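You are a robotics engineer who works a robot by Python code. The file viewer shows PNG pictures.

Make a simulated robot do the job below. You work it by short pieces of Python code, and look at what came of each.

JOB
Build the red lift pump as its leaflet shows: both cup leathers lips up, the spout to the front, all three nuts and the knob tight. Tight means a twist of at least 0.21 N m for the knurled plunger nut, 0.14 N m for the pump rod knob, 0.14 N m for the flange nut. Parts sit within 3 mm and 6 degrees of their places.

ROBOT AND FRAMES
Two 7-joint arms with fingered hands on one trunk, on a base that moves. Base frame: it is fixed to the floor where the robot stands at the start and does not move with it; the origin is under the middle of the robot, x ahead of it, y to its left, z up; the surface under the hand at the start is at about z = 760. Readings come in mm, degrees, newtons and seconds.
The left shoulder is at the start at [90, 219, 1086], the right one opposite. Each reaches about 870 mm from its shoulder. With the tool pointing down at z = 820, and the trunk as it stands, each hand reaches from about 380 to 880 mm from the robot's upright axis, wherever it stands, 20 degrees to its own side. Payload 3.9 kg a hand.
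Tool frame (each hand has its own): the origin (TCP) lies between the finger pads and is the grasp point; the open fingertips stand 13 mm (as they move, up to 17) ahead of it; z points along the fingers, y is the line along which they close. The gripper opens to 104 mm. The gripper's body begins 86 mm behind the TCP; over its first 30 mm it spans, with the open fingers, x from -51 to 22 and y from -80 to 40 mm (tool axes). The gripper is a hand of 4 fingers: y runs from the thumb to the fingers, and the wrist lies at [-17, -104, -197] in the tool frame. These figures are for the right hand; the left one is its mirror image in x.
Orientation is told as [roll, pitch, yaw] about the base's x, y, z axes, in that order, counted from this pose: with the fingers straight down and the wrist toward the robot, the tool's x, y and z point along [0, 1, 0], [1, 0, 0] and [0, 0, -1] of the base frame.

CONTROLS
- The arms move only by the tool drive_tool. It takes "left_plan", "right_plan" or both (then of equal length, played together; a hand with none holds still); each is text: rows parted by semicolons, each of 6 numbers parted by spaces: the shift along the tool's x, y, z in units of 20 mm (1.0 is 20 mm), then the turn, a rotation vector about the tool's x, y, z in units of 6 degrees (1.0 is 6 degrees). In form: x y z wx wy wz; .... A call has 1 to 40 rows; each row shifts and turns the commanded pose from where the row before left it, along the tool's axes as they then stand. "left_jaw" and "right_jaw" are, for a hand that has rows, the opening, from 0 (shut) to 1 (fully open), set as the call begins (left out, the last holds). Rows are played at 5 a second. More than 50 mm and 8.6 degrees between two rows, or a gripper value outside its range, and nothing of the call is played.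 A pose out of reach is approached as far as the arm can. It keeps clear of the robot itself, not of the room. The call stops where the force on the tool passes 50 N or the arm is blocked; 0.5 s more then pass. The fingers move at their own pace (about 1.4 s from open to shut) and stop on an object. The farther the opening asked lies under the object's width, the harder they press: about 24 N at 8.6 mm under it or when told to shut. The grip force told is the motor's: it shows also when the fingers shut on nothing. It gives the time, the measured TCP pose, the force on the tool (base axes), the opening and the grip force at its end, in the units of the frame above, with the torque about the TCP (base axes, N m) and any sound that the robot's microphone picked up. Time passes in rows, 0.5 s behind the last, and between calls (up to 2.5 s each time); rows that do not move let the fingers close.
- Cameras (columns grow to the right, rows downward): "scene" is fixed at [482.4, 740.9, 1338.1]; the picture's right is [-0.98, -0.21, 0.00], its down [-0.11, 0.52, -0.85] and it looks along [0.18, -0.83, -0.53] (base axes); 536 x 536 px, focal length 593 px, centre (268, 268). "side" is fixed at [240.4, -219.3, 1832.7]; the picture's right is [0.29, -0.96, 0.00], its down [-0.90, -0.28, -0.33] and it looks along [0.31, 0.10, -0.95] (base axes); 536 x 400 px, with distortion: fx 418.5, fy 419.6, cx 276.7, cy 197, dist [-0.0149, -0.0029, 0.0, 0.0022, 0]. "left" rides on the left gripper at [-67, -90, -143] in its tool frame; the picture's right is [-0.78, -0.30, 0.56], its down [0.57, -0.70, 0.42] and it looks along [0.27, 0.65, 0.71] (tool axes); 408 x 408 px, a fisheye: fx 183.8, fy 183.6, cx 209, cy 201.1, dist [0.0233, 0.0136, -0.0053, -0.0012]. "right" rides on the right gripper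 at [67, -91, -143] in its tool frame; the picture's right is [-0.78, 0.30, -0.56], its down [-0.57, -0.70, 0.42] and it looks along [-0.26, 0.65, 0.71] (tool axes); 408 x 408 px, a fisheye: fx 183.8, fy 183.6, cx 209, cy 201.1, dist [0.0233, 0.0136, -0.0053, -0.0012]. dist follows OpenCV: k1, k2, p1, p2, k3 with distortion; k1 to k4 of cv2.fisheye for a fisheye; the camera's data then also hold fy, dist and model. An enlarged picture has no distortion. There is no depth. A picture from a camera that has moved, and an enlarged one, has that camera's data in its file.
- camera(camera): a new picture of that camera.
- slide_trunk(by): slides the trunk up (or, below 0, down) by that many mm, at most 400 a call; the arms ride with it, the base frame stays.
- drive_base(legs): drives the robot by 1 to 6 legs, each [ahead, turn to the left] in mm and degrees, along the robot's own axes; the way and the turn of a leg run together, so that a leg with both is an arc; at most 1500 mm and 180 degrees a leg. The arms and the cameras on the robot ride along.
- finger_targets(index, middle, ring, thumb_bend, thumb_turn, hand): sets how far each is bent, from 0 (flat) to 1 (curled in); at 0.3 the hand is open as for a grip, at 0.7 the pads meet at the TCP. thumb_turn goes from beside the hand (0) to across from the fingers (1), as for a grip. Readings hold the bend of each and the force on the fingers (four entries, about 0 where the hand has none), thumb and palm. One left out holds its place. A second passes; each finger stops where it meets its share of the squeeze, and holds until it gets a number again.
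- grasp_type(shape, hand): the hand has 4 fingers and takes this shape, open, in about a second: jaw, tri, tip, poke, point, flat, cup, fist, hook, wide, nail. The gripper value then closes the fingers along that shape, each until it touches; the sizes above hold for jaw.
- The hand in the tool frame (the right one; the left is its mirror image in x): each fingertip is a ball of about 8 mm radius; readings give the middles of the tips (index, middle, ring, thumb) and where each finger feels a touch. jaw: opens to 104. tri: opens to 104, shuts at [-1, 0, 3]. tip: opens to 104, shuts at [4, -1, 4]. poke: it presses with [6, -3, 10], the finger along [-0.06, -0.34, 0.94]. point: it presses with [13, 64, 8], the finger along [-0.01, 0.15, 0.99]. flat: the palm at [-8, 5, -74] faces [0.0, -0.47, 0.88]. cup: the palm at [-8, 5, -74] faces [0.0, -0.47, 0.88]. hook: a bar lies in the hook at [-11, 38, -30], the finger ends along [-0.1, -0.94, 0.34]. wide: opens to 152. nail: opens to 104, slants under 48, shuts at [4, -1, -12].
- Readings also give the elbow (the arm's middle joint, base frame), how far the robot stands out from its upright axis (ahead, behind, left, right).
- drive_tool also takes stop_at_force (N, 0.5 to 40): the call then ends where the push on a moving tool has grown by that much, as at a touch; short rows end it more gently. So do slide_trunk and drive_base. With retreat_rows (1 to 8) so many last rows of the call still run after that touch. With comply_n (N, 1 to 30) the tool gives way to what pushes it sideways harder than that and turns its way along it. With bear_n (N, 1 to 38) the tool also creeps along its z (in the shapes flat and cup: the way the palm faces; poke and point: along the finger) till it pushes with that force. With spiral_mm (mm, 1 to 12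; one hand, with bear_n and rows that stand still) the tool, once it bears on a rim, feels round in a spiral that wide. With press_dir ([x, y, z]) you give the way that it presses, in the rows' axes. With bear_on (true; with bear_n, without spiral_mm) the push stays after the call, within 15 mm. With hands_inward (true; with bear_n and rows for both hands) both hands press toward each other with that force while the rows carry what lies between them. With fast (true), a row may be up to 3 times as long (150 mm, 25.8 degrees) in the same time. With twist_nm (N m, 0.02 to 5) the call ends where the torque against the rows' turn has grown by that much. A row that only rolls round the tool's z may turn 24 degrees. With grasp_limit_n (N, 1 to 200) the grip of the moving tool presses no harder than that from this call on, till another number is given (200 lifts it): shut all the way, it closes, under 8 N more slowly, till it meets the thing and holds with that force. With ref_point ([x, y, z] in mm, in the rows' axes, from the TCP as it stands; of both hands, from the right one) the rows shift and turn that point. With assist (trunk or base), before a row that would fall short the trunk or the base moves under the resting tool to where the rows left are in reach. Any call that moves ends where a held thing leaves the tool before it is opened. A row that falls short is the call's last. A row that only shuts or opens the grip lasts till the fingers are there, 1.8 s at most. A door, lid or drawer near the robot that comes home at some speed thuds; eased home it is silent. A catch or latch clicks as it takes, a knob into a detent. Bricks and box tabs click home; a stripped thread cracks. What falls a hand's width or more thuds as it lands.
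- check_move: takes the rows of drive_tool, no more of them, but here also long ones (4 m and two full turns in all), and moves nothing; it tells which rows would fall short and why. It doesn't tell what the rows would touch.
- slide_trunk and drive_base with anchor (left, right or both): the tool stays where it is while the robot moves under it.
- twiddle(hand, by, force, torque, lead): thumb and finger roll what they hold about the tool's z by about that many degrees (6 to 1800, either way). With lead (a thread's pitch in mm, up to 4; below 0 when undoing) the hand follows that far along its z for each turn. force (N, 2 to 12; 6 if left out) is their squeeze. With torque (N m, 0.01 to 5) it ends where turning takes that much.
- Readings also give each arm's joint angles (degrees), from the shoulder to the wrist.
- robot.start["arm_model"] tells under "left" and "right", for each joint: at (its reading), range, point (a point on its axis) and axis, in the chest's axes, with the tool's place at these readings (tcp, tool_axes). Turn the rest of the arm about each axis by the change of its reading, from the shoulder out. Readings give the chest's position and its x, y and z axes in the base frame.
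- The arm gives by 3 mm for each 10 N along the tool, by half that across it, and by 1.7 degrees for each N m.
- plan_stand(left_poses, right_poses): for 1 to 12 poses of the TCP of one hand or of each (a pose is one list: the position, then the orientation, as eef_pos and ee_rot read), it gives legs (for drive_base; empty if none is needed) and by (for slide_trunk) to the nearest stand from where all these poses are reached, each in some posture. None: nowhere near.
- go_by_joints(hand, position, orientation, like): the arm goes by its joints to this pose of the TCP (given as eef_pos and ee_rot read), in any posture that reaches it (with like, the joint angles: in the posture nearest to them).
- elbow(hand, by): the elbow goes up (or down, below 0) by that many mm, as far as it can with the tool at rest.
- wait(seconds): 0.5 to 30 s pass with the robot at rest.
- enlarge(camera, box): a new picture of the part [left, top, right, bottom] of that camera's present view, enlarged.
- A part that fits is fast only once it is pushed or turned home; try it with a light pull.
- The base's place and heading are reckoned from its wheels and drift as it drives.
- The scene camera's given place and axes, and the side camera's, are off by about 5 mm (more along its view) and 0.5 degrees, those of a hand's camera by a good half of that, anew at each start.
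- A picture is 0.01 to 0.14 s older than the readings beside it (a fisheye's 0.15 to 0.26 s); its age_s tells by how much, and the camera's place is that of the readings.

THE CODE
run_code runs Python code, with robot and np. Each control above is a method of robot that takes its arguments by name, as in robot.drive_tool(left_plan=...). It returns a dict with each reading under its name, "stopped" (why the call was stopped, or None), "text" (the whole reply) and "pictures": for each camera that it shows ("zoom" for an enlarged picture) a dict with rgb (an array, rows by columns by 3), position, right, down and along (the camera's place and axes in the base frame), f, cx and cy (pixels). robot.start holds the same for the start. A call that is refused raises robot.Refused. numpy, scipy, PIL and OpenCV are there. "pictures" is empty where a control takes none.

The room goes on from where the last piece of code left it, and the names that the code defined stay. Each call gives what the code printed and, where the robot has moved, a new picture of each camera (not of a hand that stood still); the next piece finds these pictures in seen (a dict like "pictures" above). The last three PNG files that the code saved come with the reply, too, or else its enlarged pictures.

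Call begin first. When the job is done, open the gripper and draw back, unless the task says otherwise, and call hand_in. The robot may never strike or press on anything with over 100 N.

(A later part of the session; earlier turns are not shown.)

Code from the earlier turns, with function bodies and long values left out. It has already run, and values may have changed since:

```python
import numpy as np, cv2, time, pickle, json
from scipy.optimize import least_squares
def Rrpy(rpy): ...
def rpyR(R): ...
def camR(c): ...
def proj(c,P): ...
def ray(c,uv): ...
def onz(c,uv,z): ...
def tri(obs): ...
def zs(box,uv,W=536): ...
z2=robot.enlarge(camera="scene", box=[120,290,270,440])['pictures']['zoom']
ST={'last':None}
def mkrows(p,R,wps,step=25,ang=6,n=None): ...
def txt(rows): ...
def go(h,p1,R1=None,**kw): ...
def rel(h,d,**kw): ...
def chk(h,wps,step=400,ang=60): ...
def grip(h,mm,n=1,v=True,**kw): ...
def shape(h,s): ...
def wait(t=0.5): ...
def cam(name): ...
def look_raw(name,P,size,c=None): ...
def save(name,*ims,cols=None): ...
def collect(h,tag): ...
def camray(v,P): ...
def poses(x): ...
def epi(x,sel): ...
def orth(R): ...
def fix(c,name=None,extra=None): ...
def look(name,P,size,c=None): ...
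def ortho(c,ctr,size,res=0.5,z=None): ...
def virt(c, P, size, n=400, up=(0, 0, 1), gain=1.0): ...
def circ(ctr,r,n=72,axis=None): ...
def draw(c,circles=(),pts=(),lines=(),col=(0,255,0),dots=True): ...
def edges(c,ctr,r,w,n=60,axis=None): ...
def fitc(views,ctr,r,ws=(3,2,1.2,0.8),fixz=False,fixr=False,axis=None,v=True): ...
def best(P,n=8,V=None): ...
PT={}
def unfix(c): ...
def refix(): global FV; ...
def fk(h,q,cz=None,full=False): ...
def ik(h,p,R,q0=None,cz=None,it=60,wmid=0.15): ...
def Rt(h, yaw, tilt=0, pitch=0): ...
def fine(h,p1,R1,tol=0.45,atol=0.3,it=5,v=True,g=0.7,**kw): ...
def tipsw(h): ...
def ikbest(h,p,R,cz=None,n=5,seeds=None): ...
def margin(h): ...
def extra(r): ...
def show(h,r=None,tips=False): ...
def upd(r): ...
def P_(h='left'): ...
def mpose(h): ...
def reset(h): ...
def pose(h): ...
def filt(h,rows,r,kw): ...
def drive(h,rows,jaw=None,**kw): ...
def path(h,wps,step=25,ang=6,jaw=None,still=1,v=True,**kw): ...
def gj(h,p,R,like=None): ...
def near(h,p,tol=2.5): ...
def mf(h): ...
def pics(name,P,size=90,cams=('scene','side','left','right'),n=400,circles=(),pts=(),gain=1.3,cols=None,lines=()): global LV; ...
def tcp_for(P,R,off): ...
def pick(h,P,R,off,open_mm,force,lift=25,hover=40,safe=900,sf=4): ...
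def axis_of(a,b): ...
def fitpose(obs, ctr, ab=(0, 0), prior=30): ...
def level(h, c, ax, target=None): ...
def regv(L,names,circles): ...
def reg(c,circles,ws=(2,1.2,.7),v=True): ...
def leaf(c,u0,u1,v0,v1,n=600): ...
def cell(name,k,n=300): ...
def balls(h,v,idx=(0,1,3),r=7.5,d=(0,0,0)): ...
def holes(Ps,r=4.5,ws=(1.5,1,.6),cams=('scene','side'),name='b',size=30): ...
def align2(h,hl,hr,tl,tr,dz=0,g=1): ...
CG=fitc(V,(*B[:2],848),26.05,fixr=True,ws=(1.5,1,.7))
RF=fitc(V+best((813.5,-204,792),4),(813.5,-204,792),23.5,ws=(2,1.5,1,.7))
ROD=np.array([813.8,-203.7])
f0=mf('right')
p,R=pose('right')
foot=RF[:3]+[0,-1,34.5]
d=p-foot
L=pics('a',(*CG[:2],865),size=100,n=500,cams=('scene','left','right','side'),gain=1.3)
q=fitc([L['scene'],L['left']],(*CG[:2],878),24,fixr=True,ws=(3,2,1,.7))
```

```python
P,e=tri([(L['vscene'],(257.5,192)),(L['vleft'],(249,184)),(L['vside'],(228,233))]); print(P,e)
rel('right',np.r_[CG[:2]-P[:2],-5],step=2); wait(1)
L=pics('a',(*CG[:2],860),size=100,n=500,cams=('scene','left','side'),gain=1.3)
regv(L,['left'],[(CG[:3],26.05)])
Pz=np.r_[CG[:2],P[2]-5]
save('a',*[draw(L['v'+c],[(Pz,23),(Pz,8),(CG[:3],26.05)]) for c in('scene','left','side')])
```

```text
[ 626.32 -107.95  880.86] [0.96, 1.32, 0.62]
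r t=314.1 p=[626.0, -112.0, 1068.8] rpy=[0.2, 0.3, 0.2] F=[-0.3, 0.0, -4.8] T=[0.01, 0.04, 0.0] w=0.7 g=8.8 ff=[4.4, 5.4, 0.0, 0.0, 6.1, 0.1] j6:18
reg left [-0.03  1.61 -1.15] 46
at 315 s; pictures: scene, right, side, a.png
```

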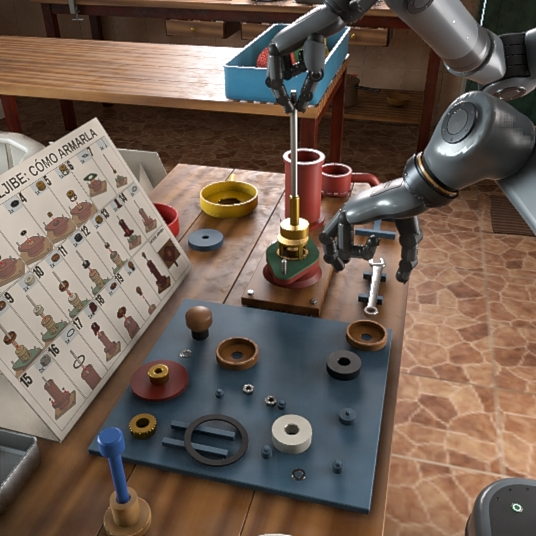

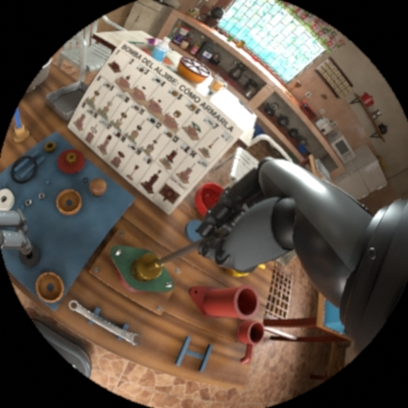

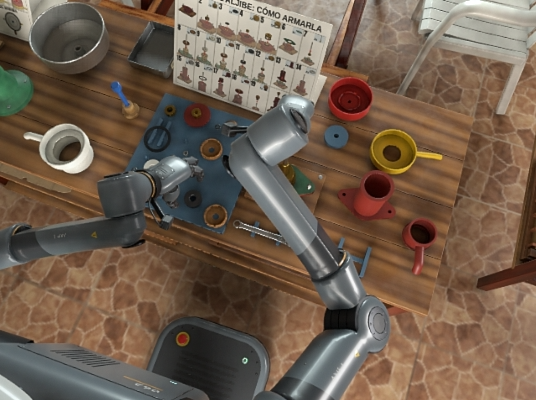

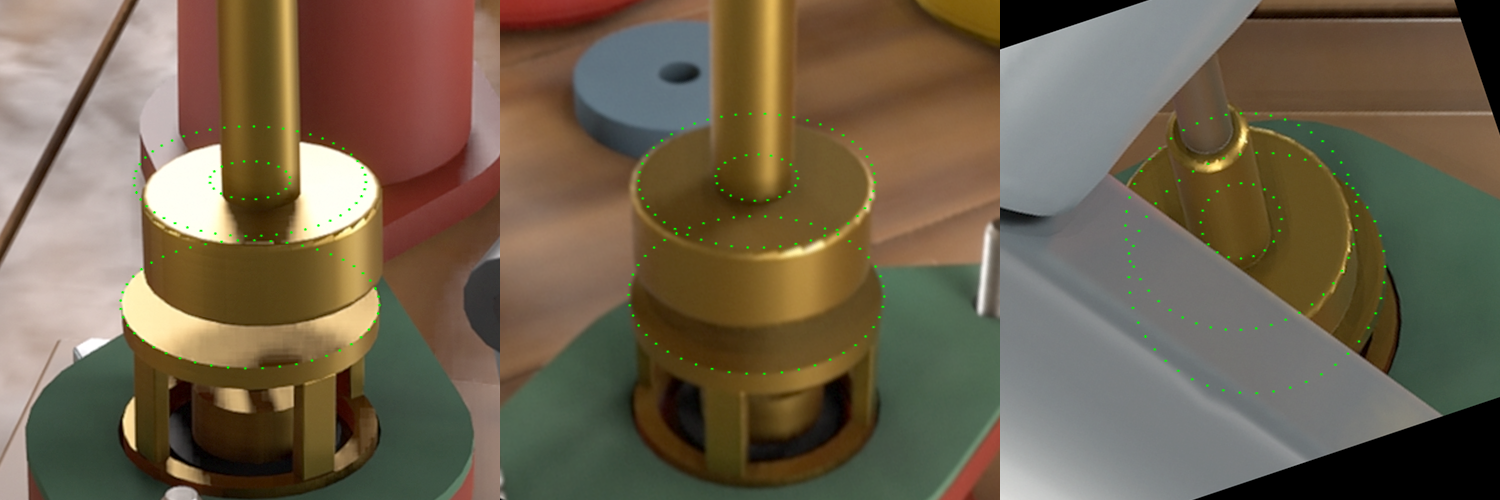

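```python
ims=[]
for i in range(6):
    wait(0.7 if i<4 else 3)
    z=look('scene',(*CG[:2],870),80); ims.append(draw(virt(z,(*CG[:2],865),70,250),lines=[((*CG[:2],840),(*CG[:2],900))]))
    print(ST['last']['clock'],mf('right'))
save('a',*ims)
```

```text
315.8 [-0.21, -0.19, -4.77]
316.5 [0.14, 0.06, -4.58]
317.2 [0.09, -0.19, -4.51]
317.9 [-0.13, -0.04, -4.15]
320.9 [-0.12, 0.02, -4.52]
323.9 [-0.06, -0.1, -4.7]
at 324 s; pictures: scene, side, a.png
```

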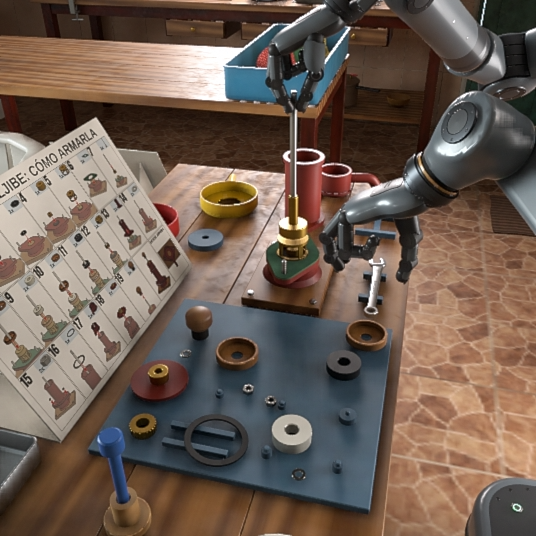

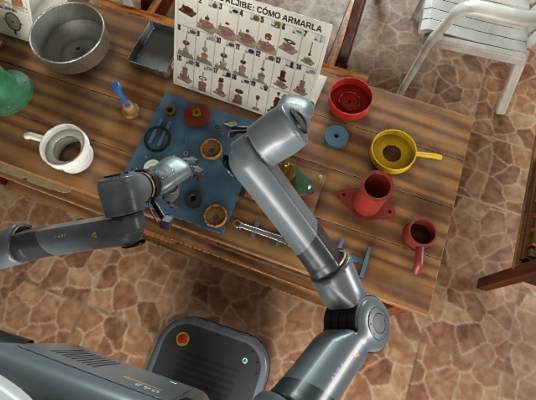

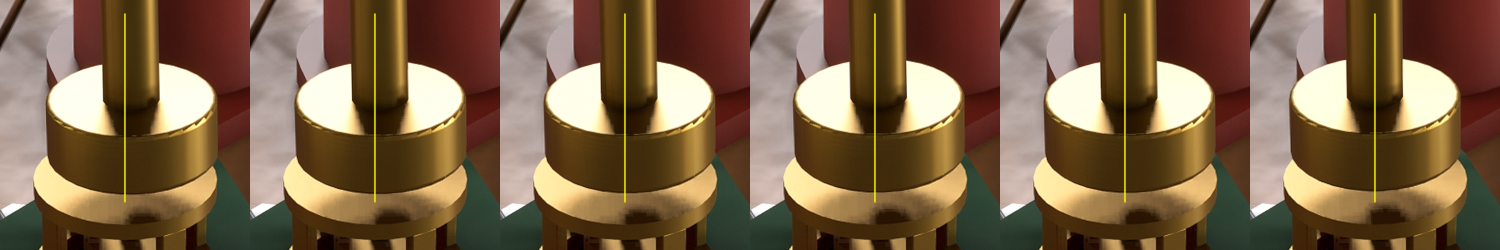

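```python
wait(8)
L=pics('a',(*CG[:2],860),size=100,n=500,cams=('scene','left','side'),gain=1.3)
regv(L,['left'],[(CG[:3],26.05)])
q=fitc([L['scene'],L['left'],L['side']],(*CG[:2],873.5),23.2,fixr=True,ws=(1.5,1,.7))
save('a',*[draw(L['v'+c],[(q[:3],23.2),(q[:3],8),(CG[:3],26.05)]) for c in('scene','left','side')])
```

```text
reg left [ 0.47  1.16 -0.3 ] 29
fit [ 628.88 -112.16  873.45   23.2 ] n 107 med 0.26
at 332 s; pictures: scene, side, a.png
```

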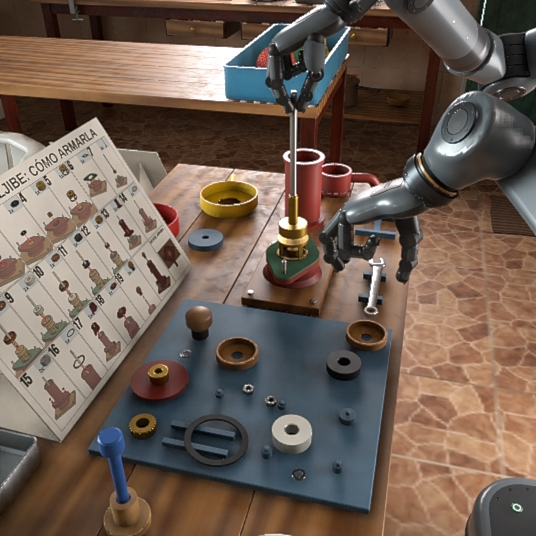

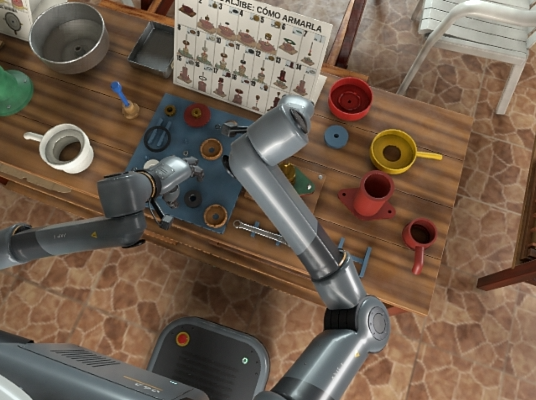

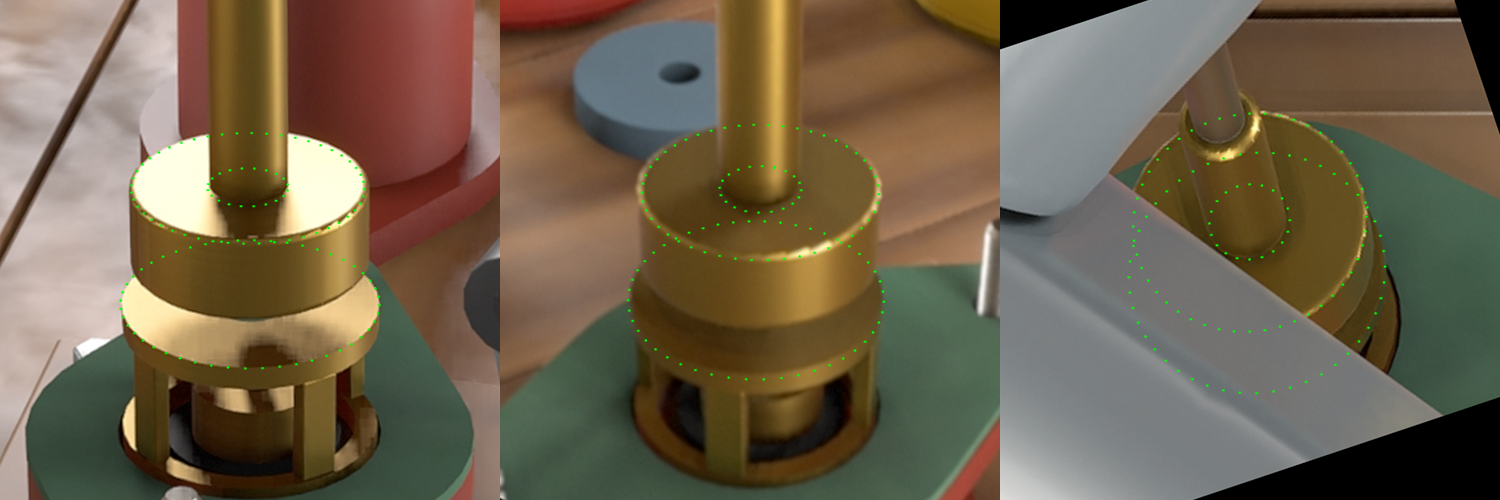

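```python
rel('right',(-0.4,1.0,0),step=0.5); wait(3)
for i in range(6):
    r=rel('right',(0,0,-2),step=1,still=3,v=False); print(pose('right')[0],mf('right'))
    if mf('right')[2]>-0.8: break
L=pics('a',(*CG[:2],860),size=100,n=500,cams=('scene','left','side'),gain=1.3)
regv(L,['left'],[(CG[:3],26.05)])
q=fitc([L['scene'],L['left'],L['side']],(*CG[:2],866),23.2,fixr=True,ws=(1.5,1,.7))
save('a',*[draw(L['v'+c],[(q[:3],23.2),(q[:3],8),(CG[:3],26.05)]) for c in('scene','left','side')])
```

```text
r t=332.8 p=[626.8, -111.3, 1070.5] rpy=[0.2, 0.2, 0.2] F=[0.6, 0.8, -4.4] T=[-0.03, 0.02, 0.04] w=0.7 g=9.7 ff=[4.5, 5.3, 0.0, 0.1, 6.1, 0.1] j6:18
[ 626.95 -110.53 1067.84] [-0.01, -0.3, -4.35]
[ 626.98 -110.47 1066.15] [-0.2, 0.04, -4.57]
[ 627.   -110.37 1064.17] [0.14, -0.17, -4.66]
[ 627.15 -110.39 1062.18] [-0.23, -0.06, -4.78]
[ 627.16 -110.47 1060.52] [0.01, -0.19, -3.31]
[ 627.1  -110.46 1058.65] [-0.91, 0.04, 1.79]
reg left [-0.08  0.36 -0.34] 43
fit [ 628.92 -110.54  866.09   23.2 ] n 104 med 0.14
at 342 s; pictures: scene, right, side, a.png
```

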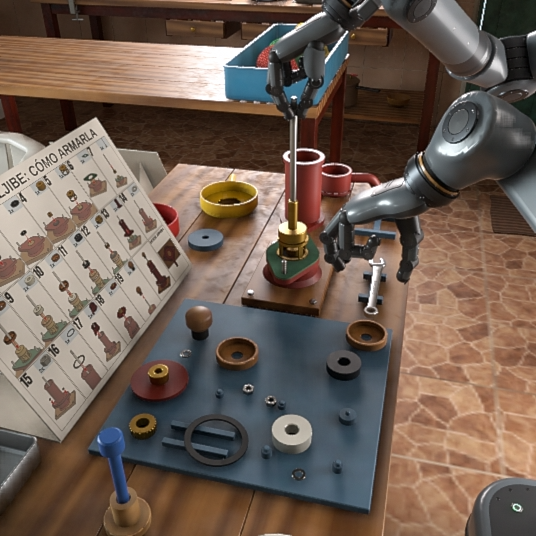

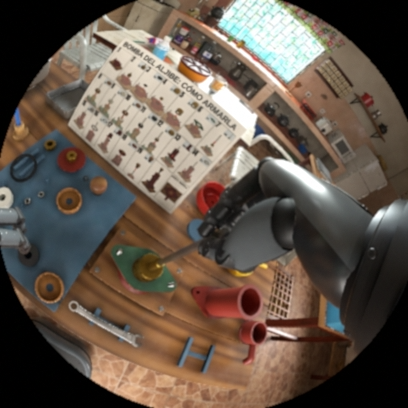

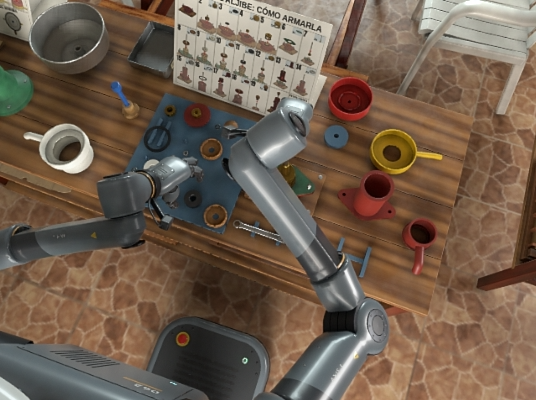

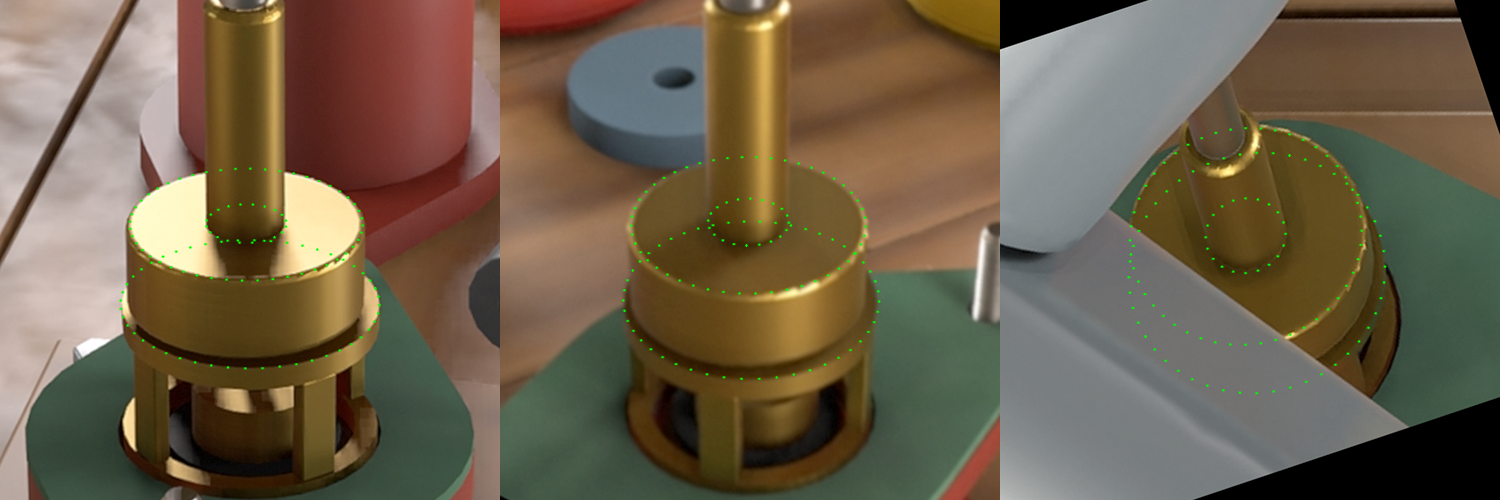

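```python
rel('right',(0,0,2.8),step=1,v=False); rel('right',(-0.8,-0.2,0),step=.5,v=False); wait(4); print(mf('right'))
rel('right',(0,0,-2.4),step=0.7,still=3); print(mf('right'))
grip('right',12,n=3,v=False); grip('right',40,n=3)
L=pics('a',(*CG[:2],860),size=100,n=500,cams=('scene','left','side'),gain=1.3)
regv(L,['left'],[(CG[:3],26.05)])
q=fitc([L['scene'],L['left'],L['side']],(*CG[:2],866),23.2,fixr=True,ws=(1.5,1,.7))
save('a',*[draw(L['v'+c],[(q[:3],23.2),(q[:3],8),(CG[:3],26.05)]) for c in('scene','left','side')])
```

```text
[0.17, 0.0, -4.11]
r t=349.6 p=[625.5, -110.5, 1061.5] rpy=[0.2, 0.1, 0.2] F=[-0.2, 0.4, 0.1] T=[-0.04, -0.01, 0.02] w=0.7 g=8.6 ff=[5.1, 5.7, 0.0, 0.0, 7.0, 0.1] j6:18
[-0.26, 0.45, -0.68]
r t=353.6 p=[625.9, -110.7, 1061.8] rpy=[0.2, 0.2, 0.2] F=[-0.2, 0.3, -0.4] T=[-0.01, -0.02, 0.01] w=40.8 g=0.1 ff=[0.0, 0.1, 0.1, 0.1, 0.0, 0.0] j6:18
   tips=[[8.9, 27.5, 3.4], [-10.9, 27.5, 3.7], [-30.1, -7.3, -53.3], [0.6, -28.6, 2.7]] bend=[0.54, 0.55, 0.95, 0.55, 1.0]
reg left [-0.1   0.39 -0.39] 44
fit [ 628.87 -110.62  866.     23.2 ] n 111 med 0.19
at 354 s; pictures: scene, right, side, a.png
```

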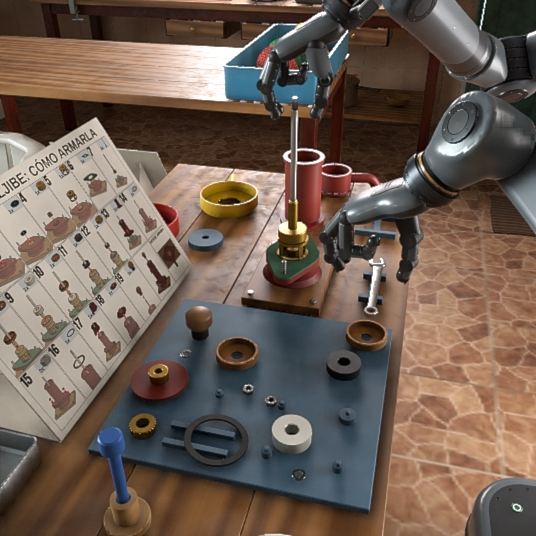

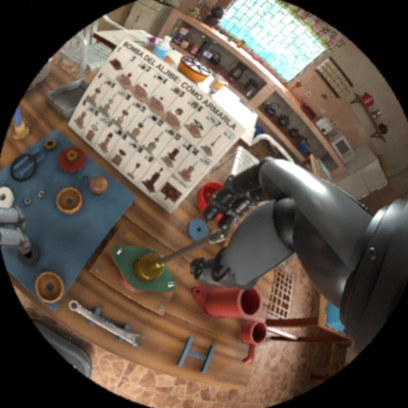

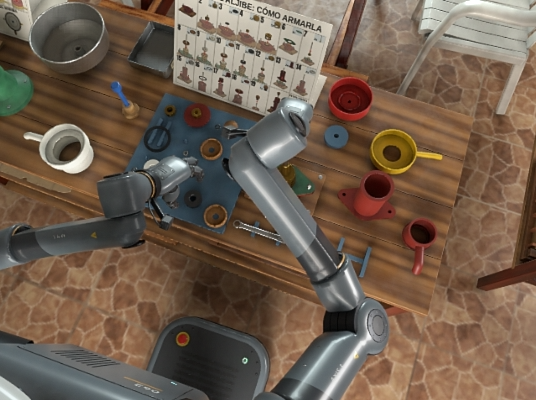

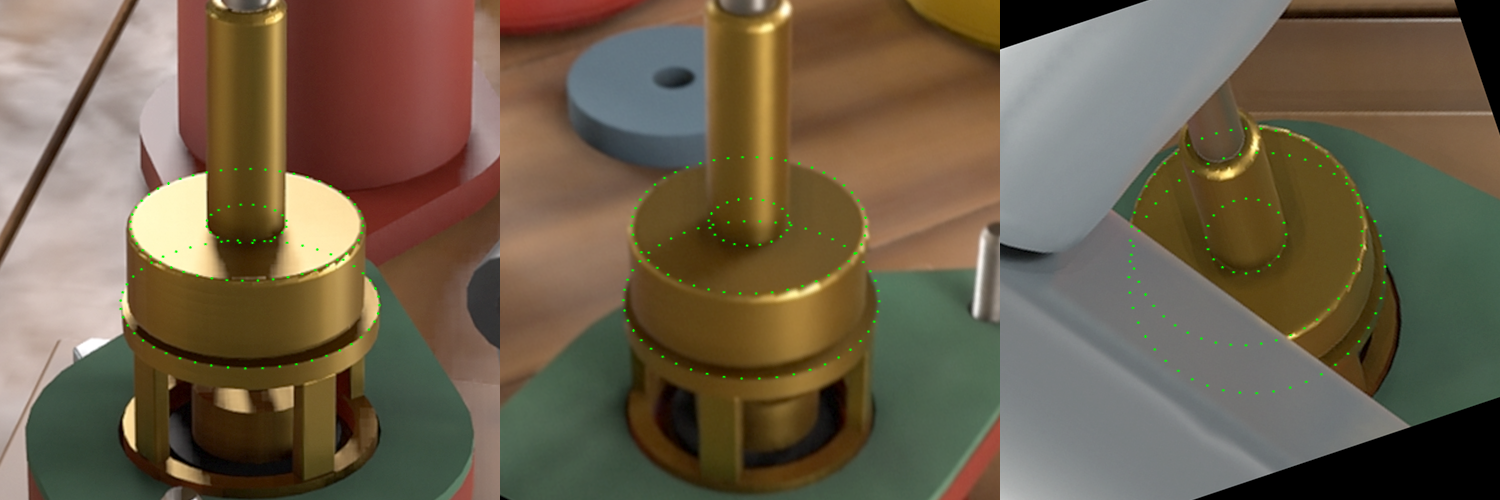

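```python
rel('right',(0,0,50),step=10)
path('right',[((580,-300,1120),Rrpy((0,0,0))),((520,-330,930),Rrpy((0,0,0)))])
shape('left','tip'); 
path('left',[((540,90,1000),Rrpy((0,0,0))),((560,40,1085),Rrpy((0,0,0)))])
grip('left',60,n=3)
RX=np.array([628.85,-110.65])
L=pics('b',(*RX,1075),size=50,n=300,cams=('scene','side','right'),circles=[((*RX,1083),3.5)])
p,R=pose('left')
z=look('right',p+[0,0,45],260); v=virt(z,p+[0,0,45],200,800,gain=1.5)
grid=[p+R@np.array([10,y,zz]) for y in range(-80,81,20) for zz in range(-120,21,20)]
z2=look('scene',p+[0,0,45],260); v2=virt(z2,p+[0,0,45],200,800,gain=1.5)
save('a',draw(v,pts=grid),draw(v2,pts=grid)); HP=(p,R)
```

```text
r t=354.9 p=[627.2, -110.6, 1109.2] rpy=[0.2, 0.2, 0.2] F=[0.0, -0.6, 0.2] T=[0.01, 0.0, -0.03] w=40.8 g=0.1 ff=[0.1, 0.0, 0.0, 0.0, 0.0, 0.0] j6:13
r t=358.9 p=[520.6, -330.1, 929.8] rpy=[-0.3, -0.1, -0.3] F=[-0.1, -0.5, -0.2] T=[-0.02, -0.01, 0.01] w=40.8 g=0.1 ff=[0.1, 0.1, 0.0, 0.0, 0.0, 0.0] j4:20
l t=362.4 p=[561.8, 38.9, 1085.2] rpy=[0.2, -0.2, 0.0] F=[-0.1, 0.5, -0.1] T=[-0.02, -0.05, 0.0] w=98.5 g=0.0 ff=[0.0, 0.1, 0.0, 0.0, 0.0, 0.1] j6:8
l t=364.3 p=[561.7, 39.0, 1084.9] rpy=[0.2, -0.3, -0.1] F=[-0.4, -0.3, -0.9] T=[0.01, 0.01, 0.0] w=61.7 g=0.0 ff=[0.0, 0.0, 0.0, 0.0, 0.0, 0.0] j6:8
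   tips=[[-9.5, 37.0, 4.4], [10.8, -3.6, -45.3], [29.9, -7.7, -53.9], [0.4, -38.8, 3.1]] bend=[0.48, 0.93, 0.95, 0.45, 1.0]
Traceback (most recent call last):
  File "code66", line 10, in <module>
    z=look('right',p+[0,0,45],260); v=virt(z,p+[0,0,45],200,800,gain=1.5)
                                      ~~~~^^^^^^^^^^^^^^^^^^^^^^^^^^^^^^^
TypeError: 'NoneType' object is not subscriptable
at 364 s; pictures: scene, right, left, side, b.png
```

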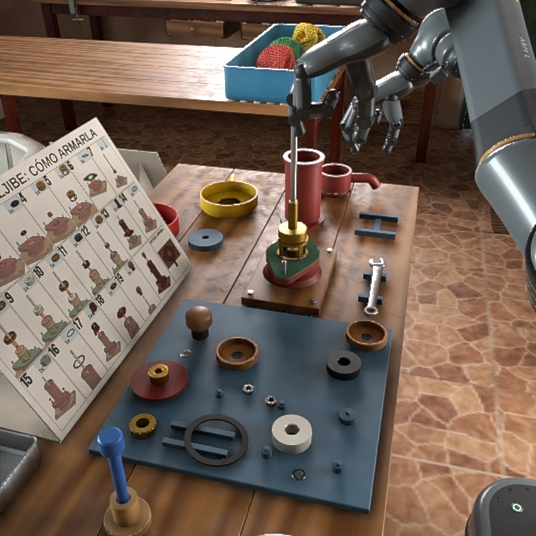

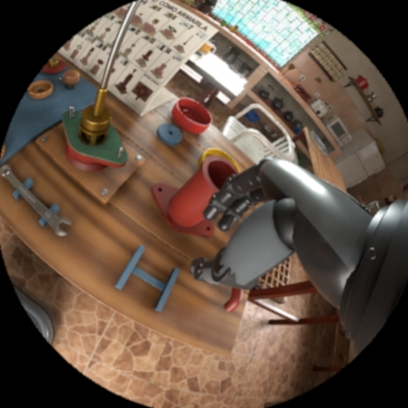

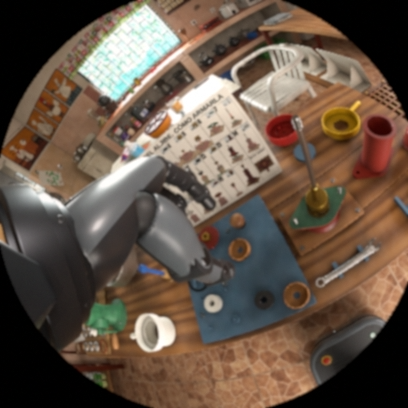

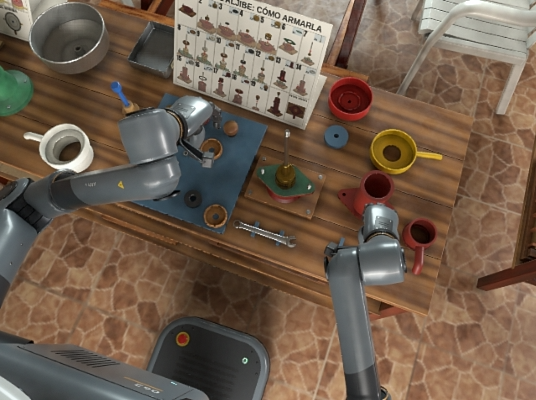

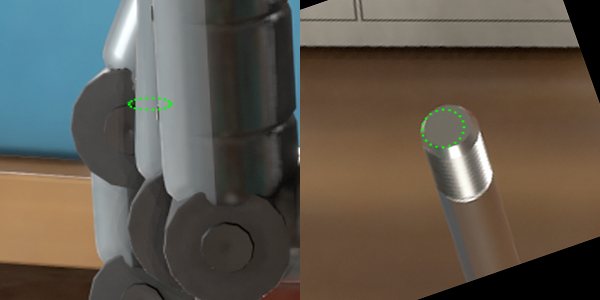

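```python
Rv=Rrpy((20,0,6))
go('left',(560,60,1040),Rv)
p,R=pose('left')
z2=look('scene',p+R@[0,0,-45],260); v2=virt(z2,p+R@[0,0,-45],200,800,gain=1.6)
grid=[p+R@np.array([25,y,zz]) for y in range(-80,81,20) for zz in range(-120,21,20)]
save('a',draw(v2,balls('left',v2,(0,1,2,3)),pts=grid)); print(R.T@(v2['position']-p))
```

```text
l t=365.8 p=[560.4, 61.2, 1039.4] rpy=[20.0, 0.1, 6.1] F=[0.2, -1.1, -0.6] T=[0.0, 0.0, -0.02] w=61.6 g=0.1 ff=[0.1, 0.0, 0.0, 0.0, 0.1, 0.1] j6:-0
[745.74  -2.73 -47.43]
at 366 s; pictures: scene, left, side, a.png
```

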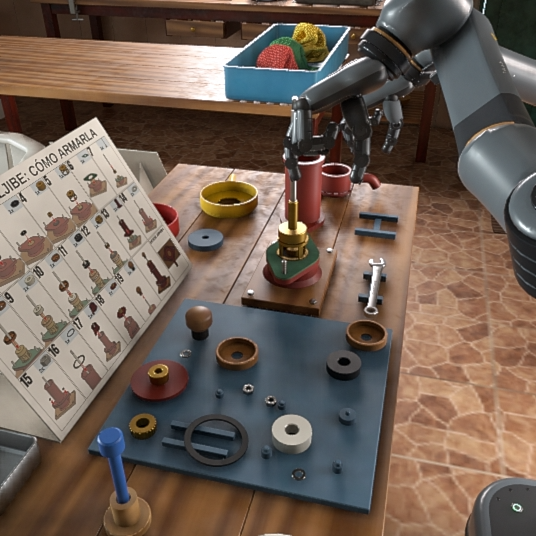

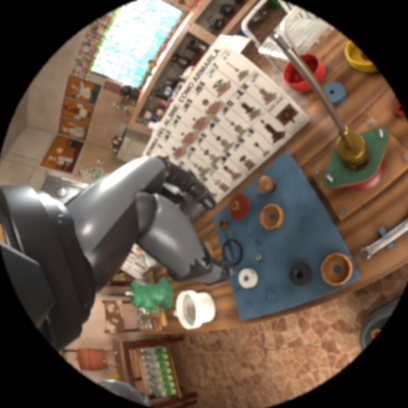

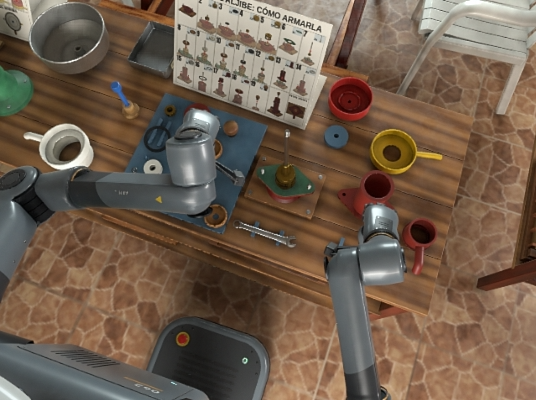

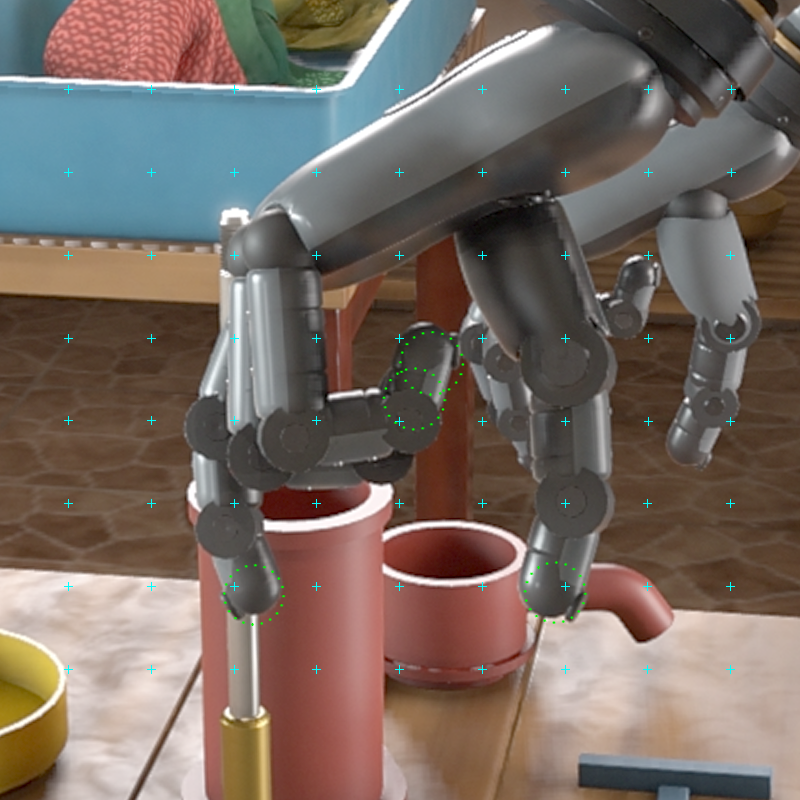

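```python
Rl=Rt('left',0,27,3); offl=np.array([-4.6,0,1.5])
go('left',(600,110,960),Rl)
pick('left',(667.76,116.87,782.3),Rl,offl,72,7,lift=0)
L=pics('a',(667.8,116.9,790),size=130,n=500,cams=('scene','left'),gain=1.4,circles=[(PT['cup1'][:3],26.57)])
rel('left',(0,0,20),step=5); wait(2); show('left',tips=True)
L=pics('b',(667.8,116.9,805),size=130,n=500,cams=('scene','left'),gain=1.4,circles=[(PT['cup1'][:3]+[0,0,20],26.57)])
```

```text
l t=367.9 p=[600.5, 109.5, 959.0] rpy=[-27.2, 2.8, -1.4] F=[0.1, 0.1, -0.8] T=[0.01, 0.0, 0.05] w=61.6 g=0.1 ff=[0.0, 0.0, 0.0, 0.1, 0.0, 0.0] j4:32
l t=372.6 p=[666.7, 123.5, 782.1] rpy=[-26.5, 2.5, -1.4] F=[0.0, -0.7, 0.2] T=[-0.03, 0.0, 0.0] w=72.7 g=0.1 ff=[0.1, 0.0, 0.0, 0.1, 0.1, 0.0] j2:52
l t=374.5 p=[666.7, 123.3, 782.2] rpy=[-26.5, 2.5, -1.4] F=[0.3, 0.2, -0.3] T=[-0.03, 0.05, 0.01] w=56.6 g=6.8 ff=[5.7, 0.0, 0.1, 0.0, 5.9, 0.0] j2:52
   tips=[[-10.3, 32.2, 4.1], [11.5, -3.3, -54.4], [29.3, -6.3, -61.6], [1.3, -39.7, 2.8]] bend=[0.51, 0.98, 1.0, 0.46, 1.0]
l t=375.6 p=[667.5, 123.8, 801.5] rpy=[-26.6, 2.4, -1.5] F=[0.0, -0.2, 0.8] T=[0.04, 0.01, -0.01] w=54.5 g=6.9 ff=[6.8, 0.0, 0.0, 0.0, 6.7, 0.0] j2:54
l t=377.6 p=[667.6, 123.6, 801.2] rpy=[-26.6, 2.5, -1.3] F=[-0.1, -0.2, -0.4] T=[0.03, 0.02, 0.03] w=55.2 g=6.9 ff=[6.4, 0.0, 0.0, 0.1, 6.4, 0.0] j2:54
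   tips=[[-10.3, 32.2, 4.1], [11.0, -2.5, -57.6], [30.2, -3.9, -63.7], [-0.2, -38.9, 2.9]] bend=[0.51, 1.0, 1.0, 0.47, 1.0]
at 378 s; pictures: scene, left, side, a.png, b.png
```

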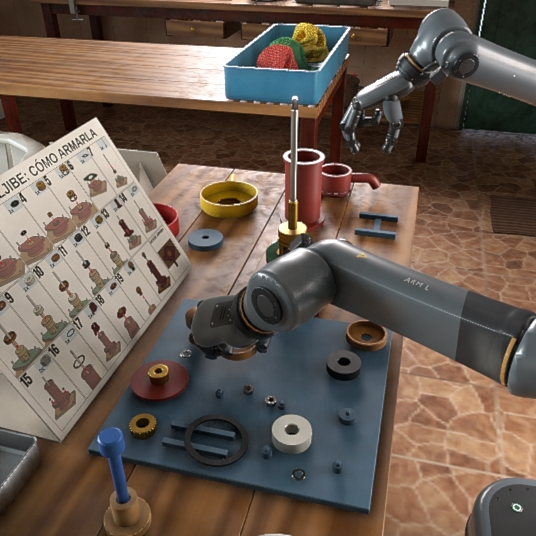

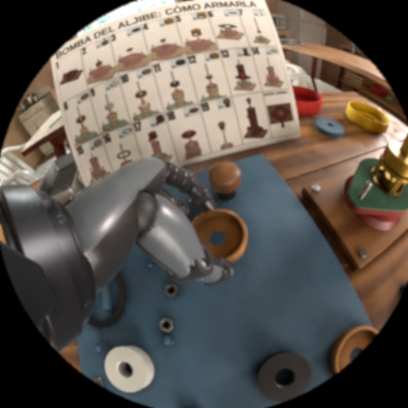

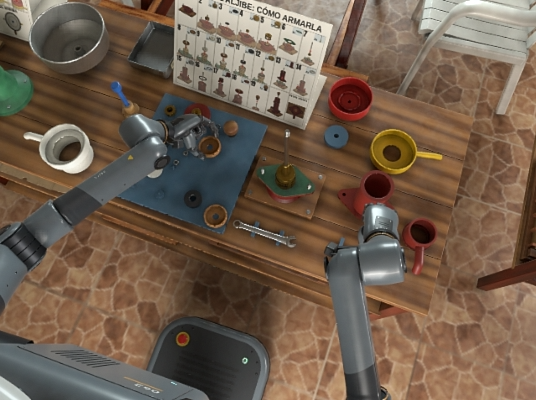

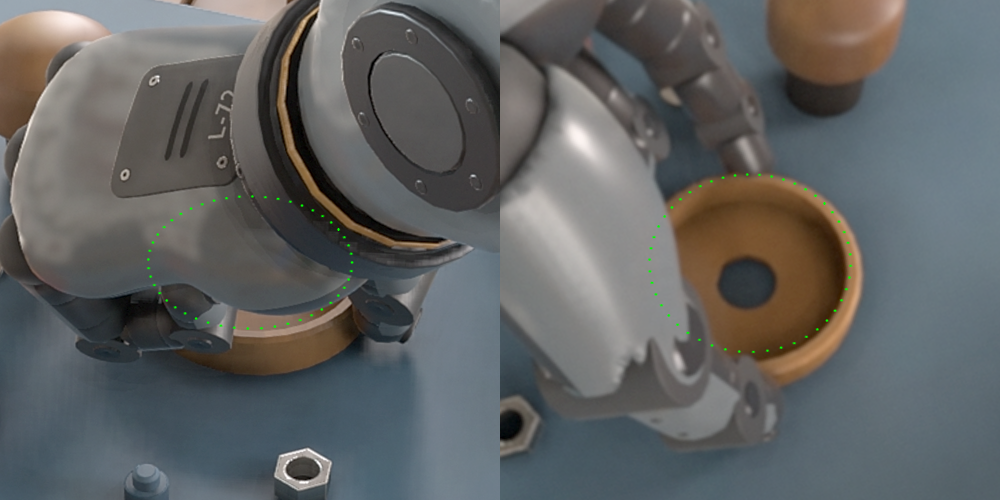

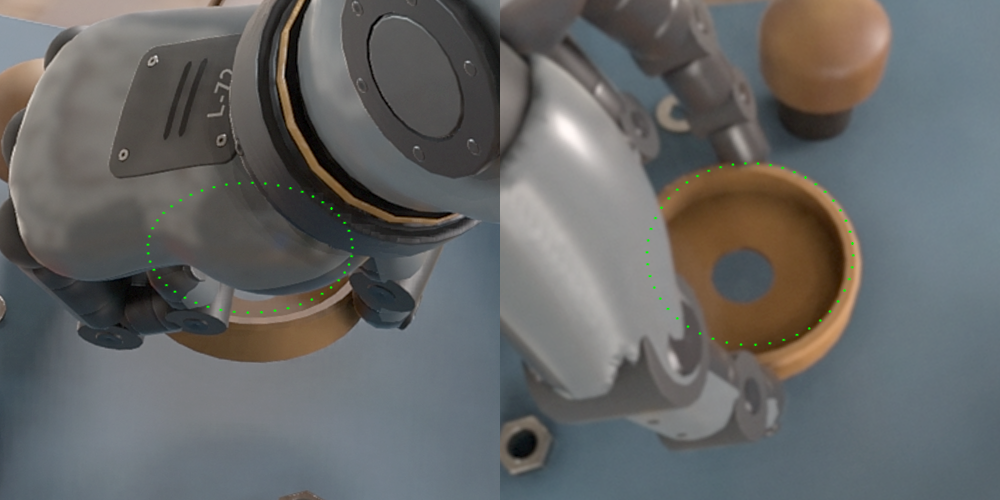

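```python
def fitring(views,ctr,circles,ab=(0,0),ws=(2,1.2,.7),prior=10,v=True):
    q=np.r_[np.array(ctr,float),ab]
    for w in ws:
        C=[];D=[];W_=[];rr=[];hh=[]; ax=axis_of(*q[3:])
        for c in views:
            for r,h in circles:
                P,st=edges(c,q[:3]+h*ax,r,min(w,r/4),axis=ax,n=60 if r>12 else 30)
                if len(P)<6: continue
                C.append(np.tile(c['position'],(len(P),1))); D.append(P-c['position']); W_.append(np.minimum(st/.12,1)); rr+=[r]*len(P); hh+=[h]*len(P)
        C=np.vstack(C);D=np.vstack(D);W_=np.concatenate(W_);rr=np.array(rr);hh=np.array(hh)
        def res(q):
            ax=axis_of(*q[3:]); c=q[:3]+hh[:,None]*ax
            X=C+D*(((c-C)@ax)/(D@ax))[:,None]
            return np.linalg.norm(X-c,axis=1)-rr
        q=least_squares(lambda q:np.r_[res(q)*W_,(q[3:]-ab)/prior,(q[2]-ctr[2])*.02],q,loss='cauchy',f_scale=.25).x
    if v: print('ring',q,'n',len(rr),'med',round(float(np.median(np.abs(res(q)))),2))
    return q
def drawring(L,q,circles,cams,name='a',extra=(),cols=None,**kw):
    ax=axis_of(*q[3:]); save(name,*[draw(L['v'+c],[(q[:3]+h*ax,r,ax) for r,h in circles]+list(extra),**kw) for c in cams if 'v'+c in L],cols=cols)
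OBSR=(np.array([600,-380,1130.]),Rrpy((0,0,0)))
go('right',*OBSR,v=False)
p,R=pose('left'); offc=R.T@(np.array([665.5,116.9,806.2])-p)   # rim centre
path('left',[((p[0]-20,p[1]-40,1000),R),(tcp_for((RX[0],RX[1]+80,1112),R,offc),R),(tcp_for((*RX,1112),R,offc),R)],step=20); wait(1); show('left',tips=True)
L=pics('a',(*RX,1100),size=100,n=500,cams=('scene','left','right','side'),gain=1.4)
CUP=[(26.57,0),(8.3,-10)]
q=fitring([L[c] for c in('left','right','side') if c in L],(*RX,1112),CUP,ws=(3,2,1.2,.7))
drawring(L,q,CUP,('scene','left','right','side'),cols=2,extra=[((*RX,1083),3.5)])
```

```text
l t=385.2 p=[632.0, -103.7, 1107.9] rpy=[-27.0, 2.4, -1.4] F=[-0.4, -1.2, -0.2] T=[0.01, 0.02, 0.0] w=55.2 g=6.9 ff=[6.3, 0.1, 0.0, 0.0, 6.3, 0.0] j6:33
l t=386.2 p=[632.1, -103.8, 1107.8] rpy=[-27.0, 2.4, -1.4] F=[1.0, 0.6, -0.8] T=[0.0, -0.01, -0.03] w=55.2 g=7.2 ff=[6.4, 0.1, 0.0, 0.0, 6.4, 0.0] j6:33
   tips=[[-10.3, 32.2, 4.1], [11.0, -2.5, -57.6], [30.2, -3.9, -63.7], [-0.6, -39.0, 2.8]] bend=[0.51, 1.0, 1.0, 0.47, 1.0]
ring [ 629.91 -110.63 1112.65    2.2     4.79] n 138 med 0.22
at 386 s; pictures: scene, right, left, side, a.png
```

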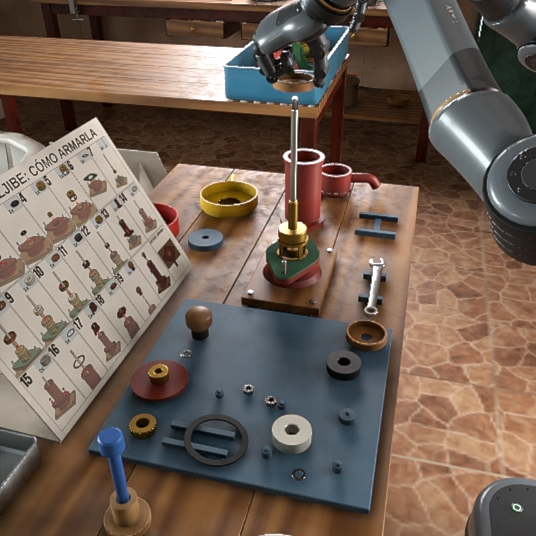

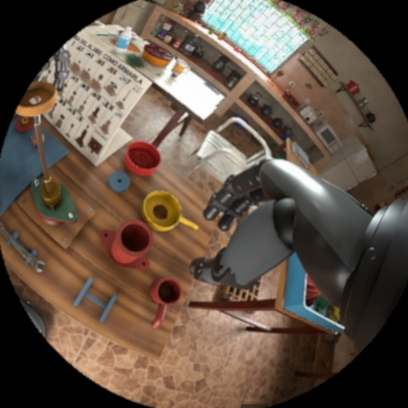

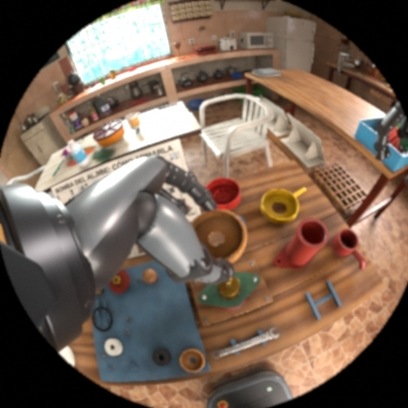

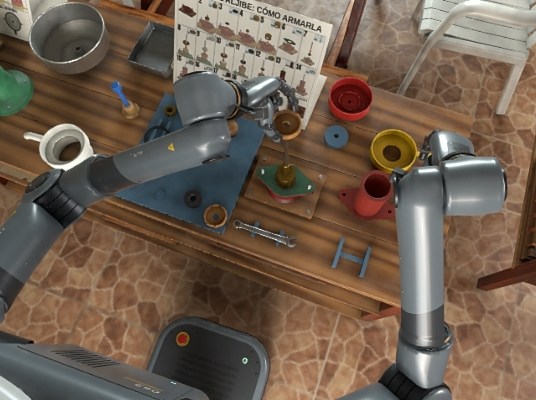

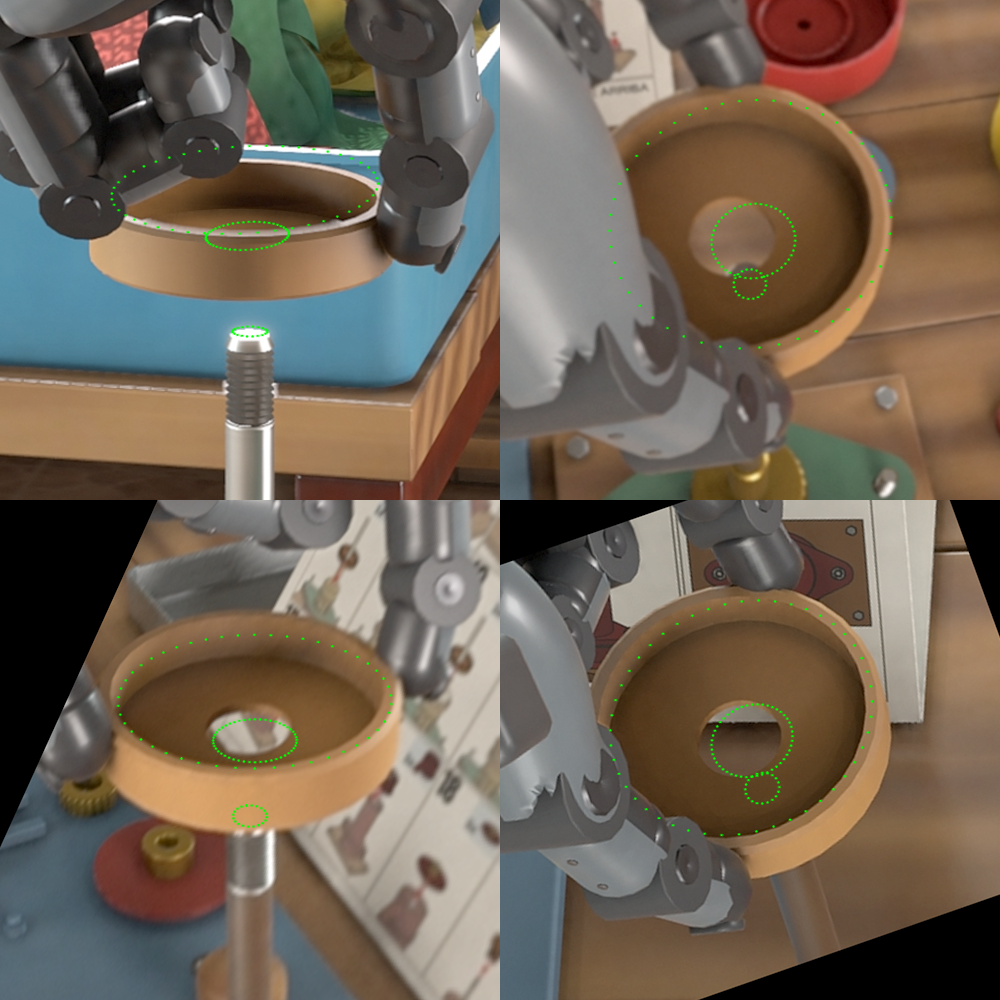

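```python
P,e=tri([(L['vleft'],(233,236)),(L['vright'],(251,228)),(L['vside'],(240,238))]); print(P,e)
q=fitring([L[c] for c in('left','right','side','scene') if c in L],P+[0,0,10],CUP,ws=(1.5,1,.7),prior=3)
drawring(L,q,CUP,('scene','left','right','side'),cols=4,extra=[((*RX,1083),3.5)])
```

```text
[ 630.6  -108.28 1103.08] [0.75, 0.23, 0.9]
ring [ 630.42 -107.3  1113.19   -1.16    0.12] n 211 med 0.25
at 386 s; pictures: a.png
```

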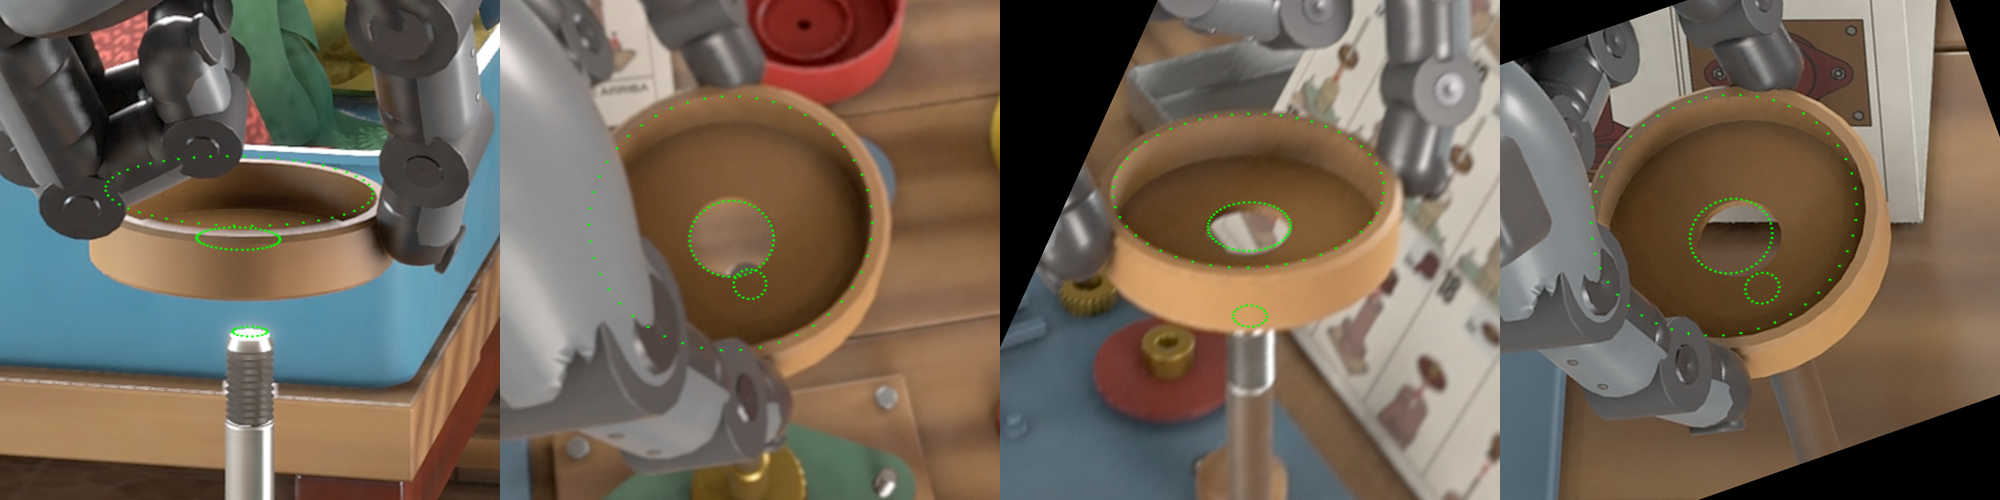

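```python
rel('left',(-1.5,-2.0,-10),step=4,v=False)
rel('left',(0,0,-35),step=4,stop_at_force=2)
L=pics('a',(*RX,1065),size=100,n=400,cams=('scene','left','right','side'),gain=1.4,circles=[((*RX,1058),8.3)])
```

```text
l t=389.5 p=[631.4, -105.5, 1063.1] rpy=[-27.0, 2.4, -1.4] F=[0.8, -1.0, -1.4] T=[0.04, -0.01, -0.01] w=55.9 g=7.3 ff=[6.5, 0.1, 0.0, 0.1, 6.4, 0.1] j6:38
at 390 s; pictures: scene, left, side, a.png
```

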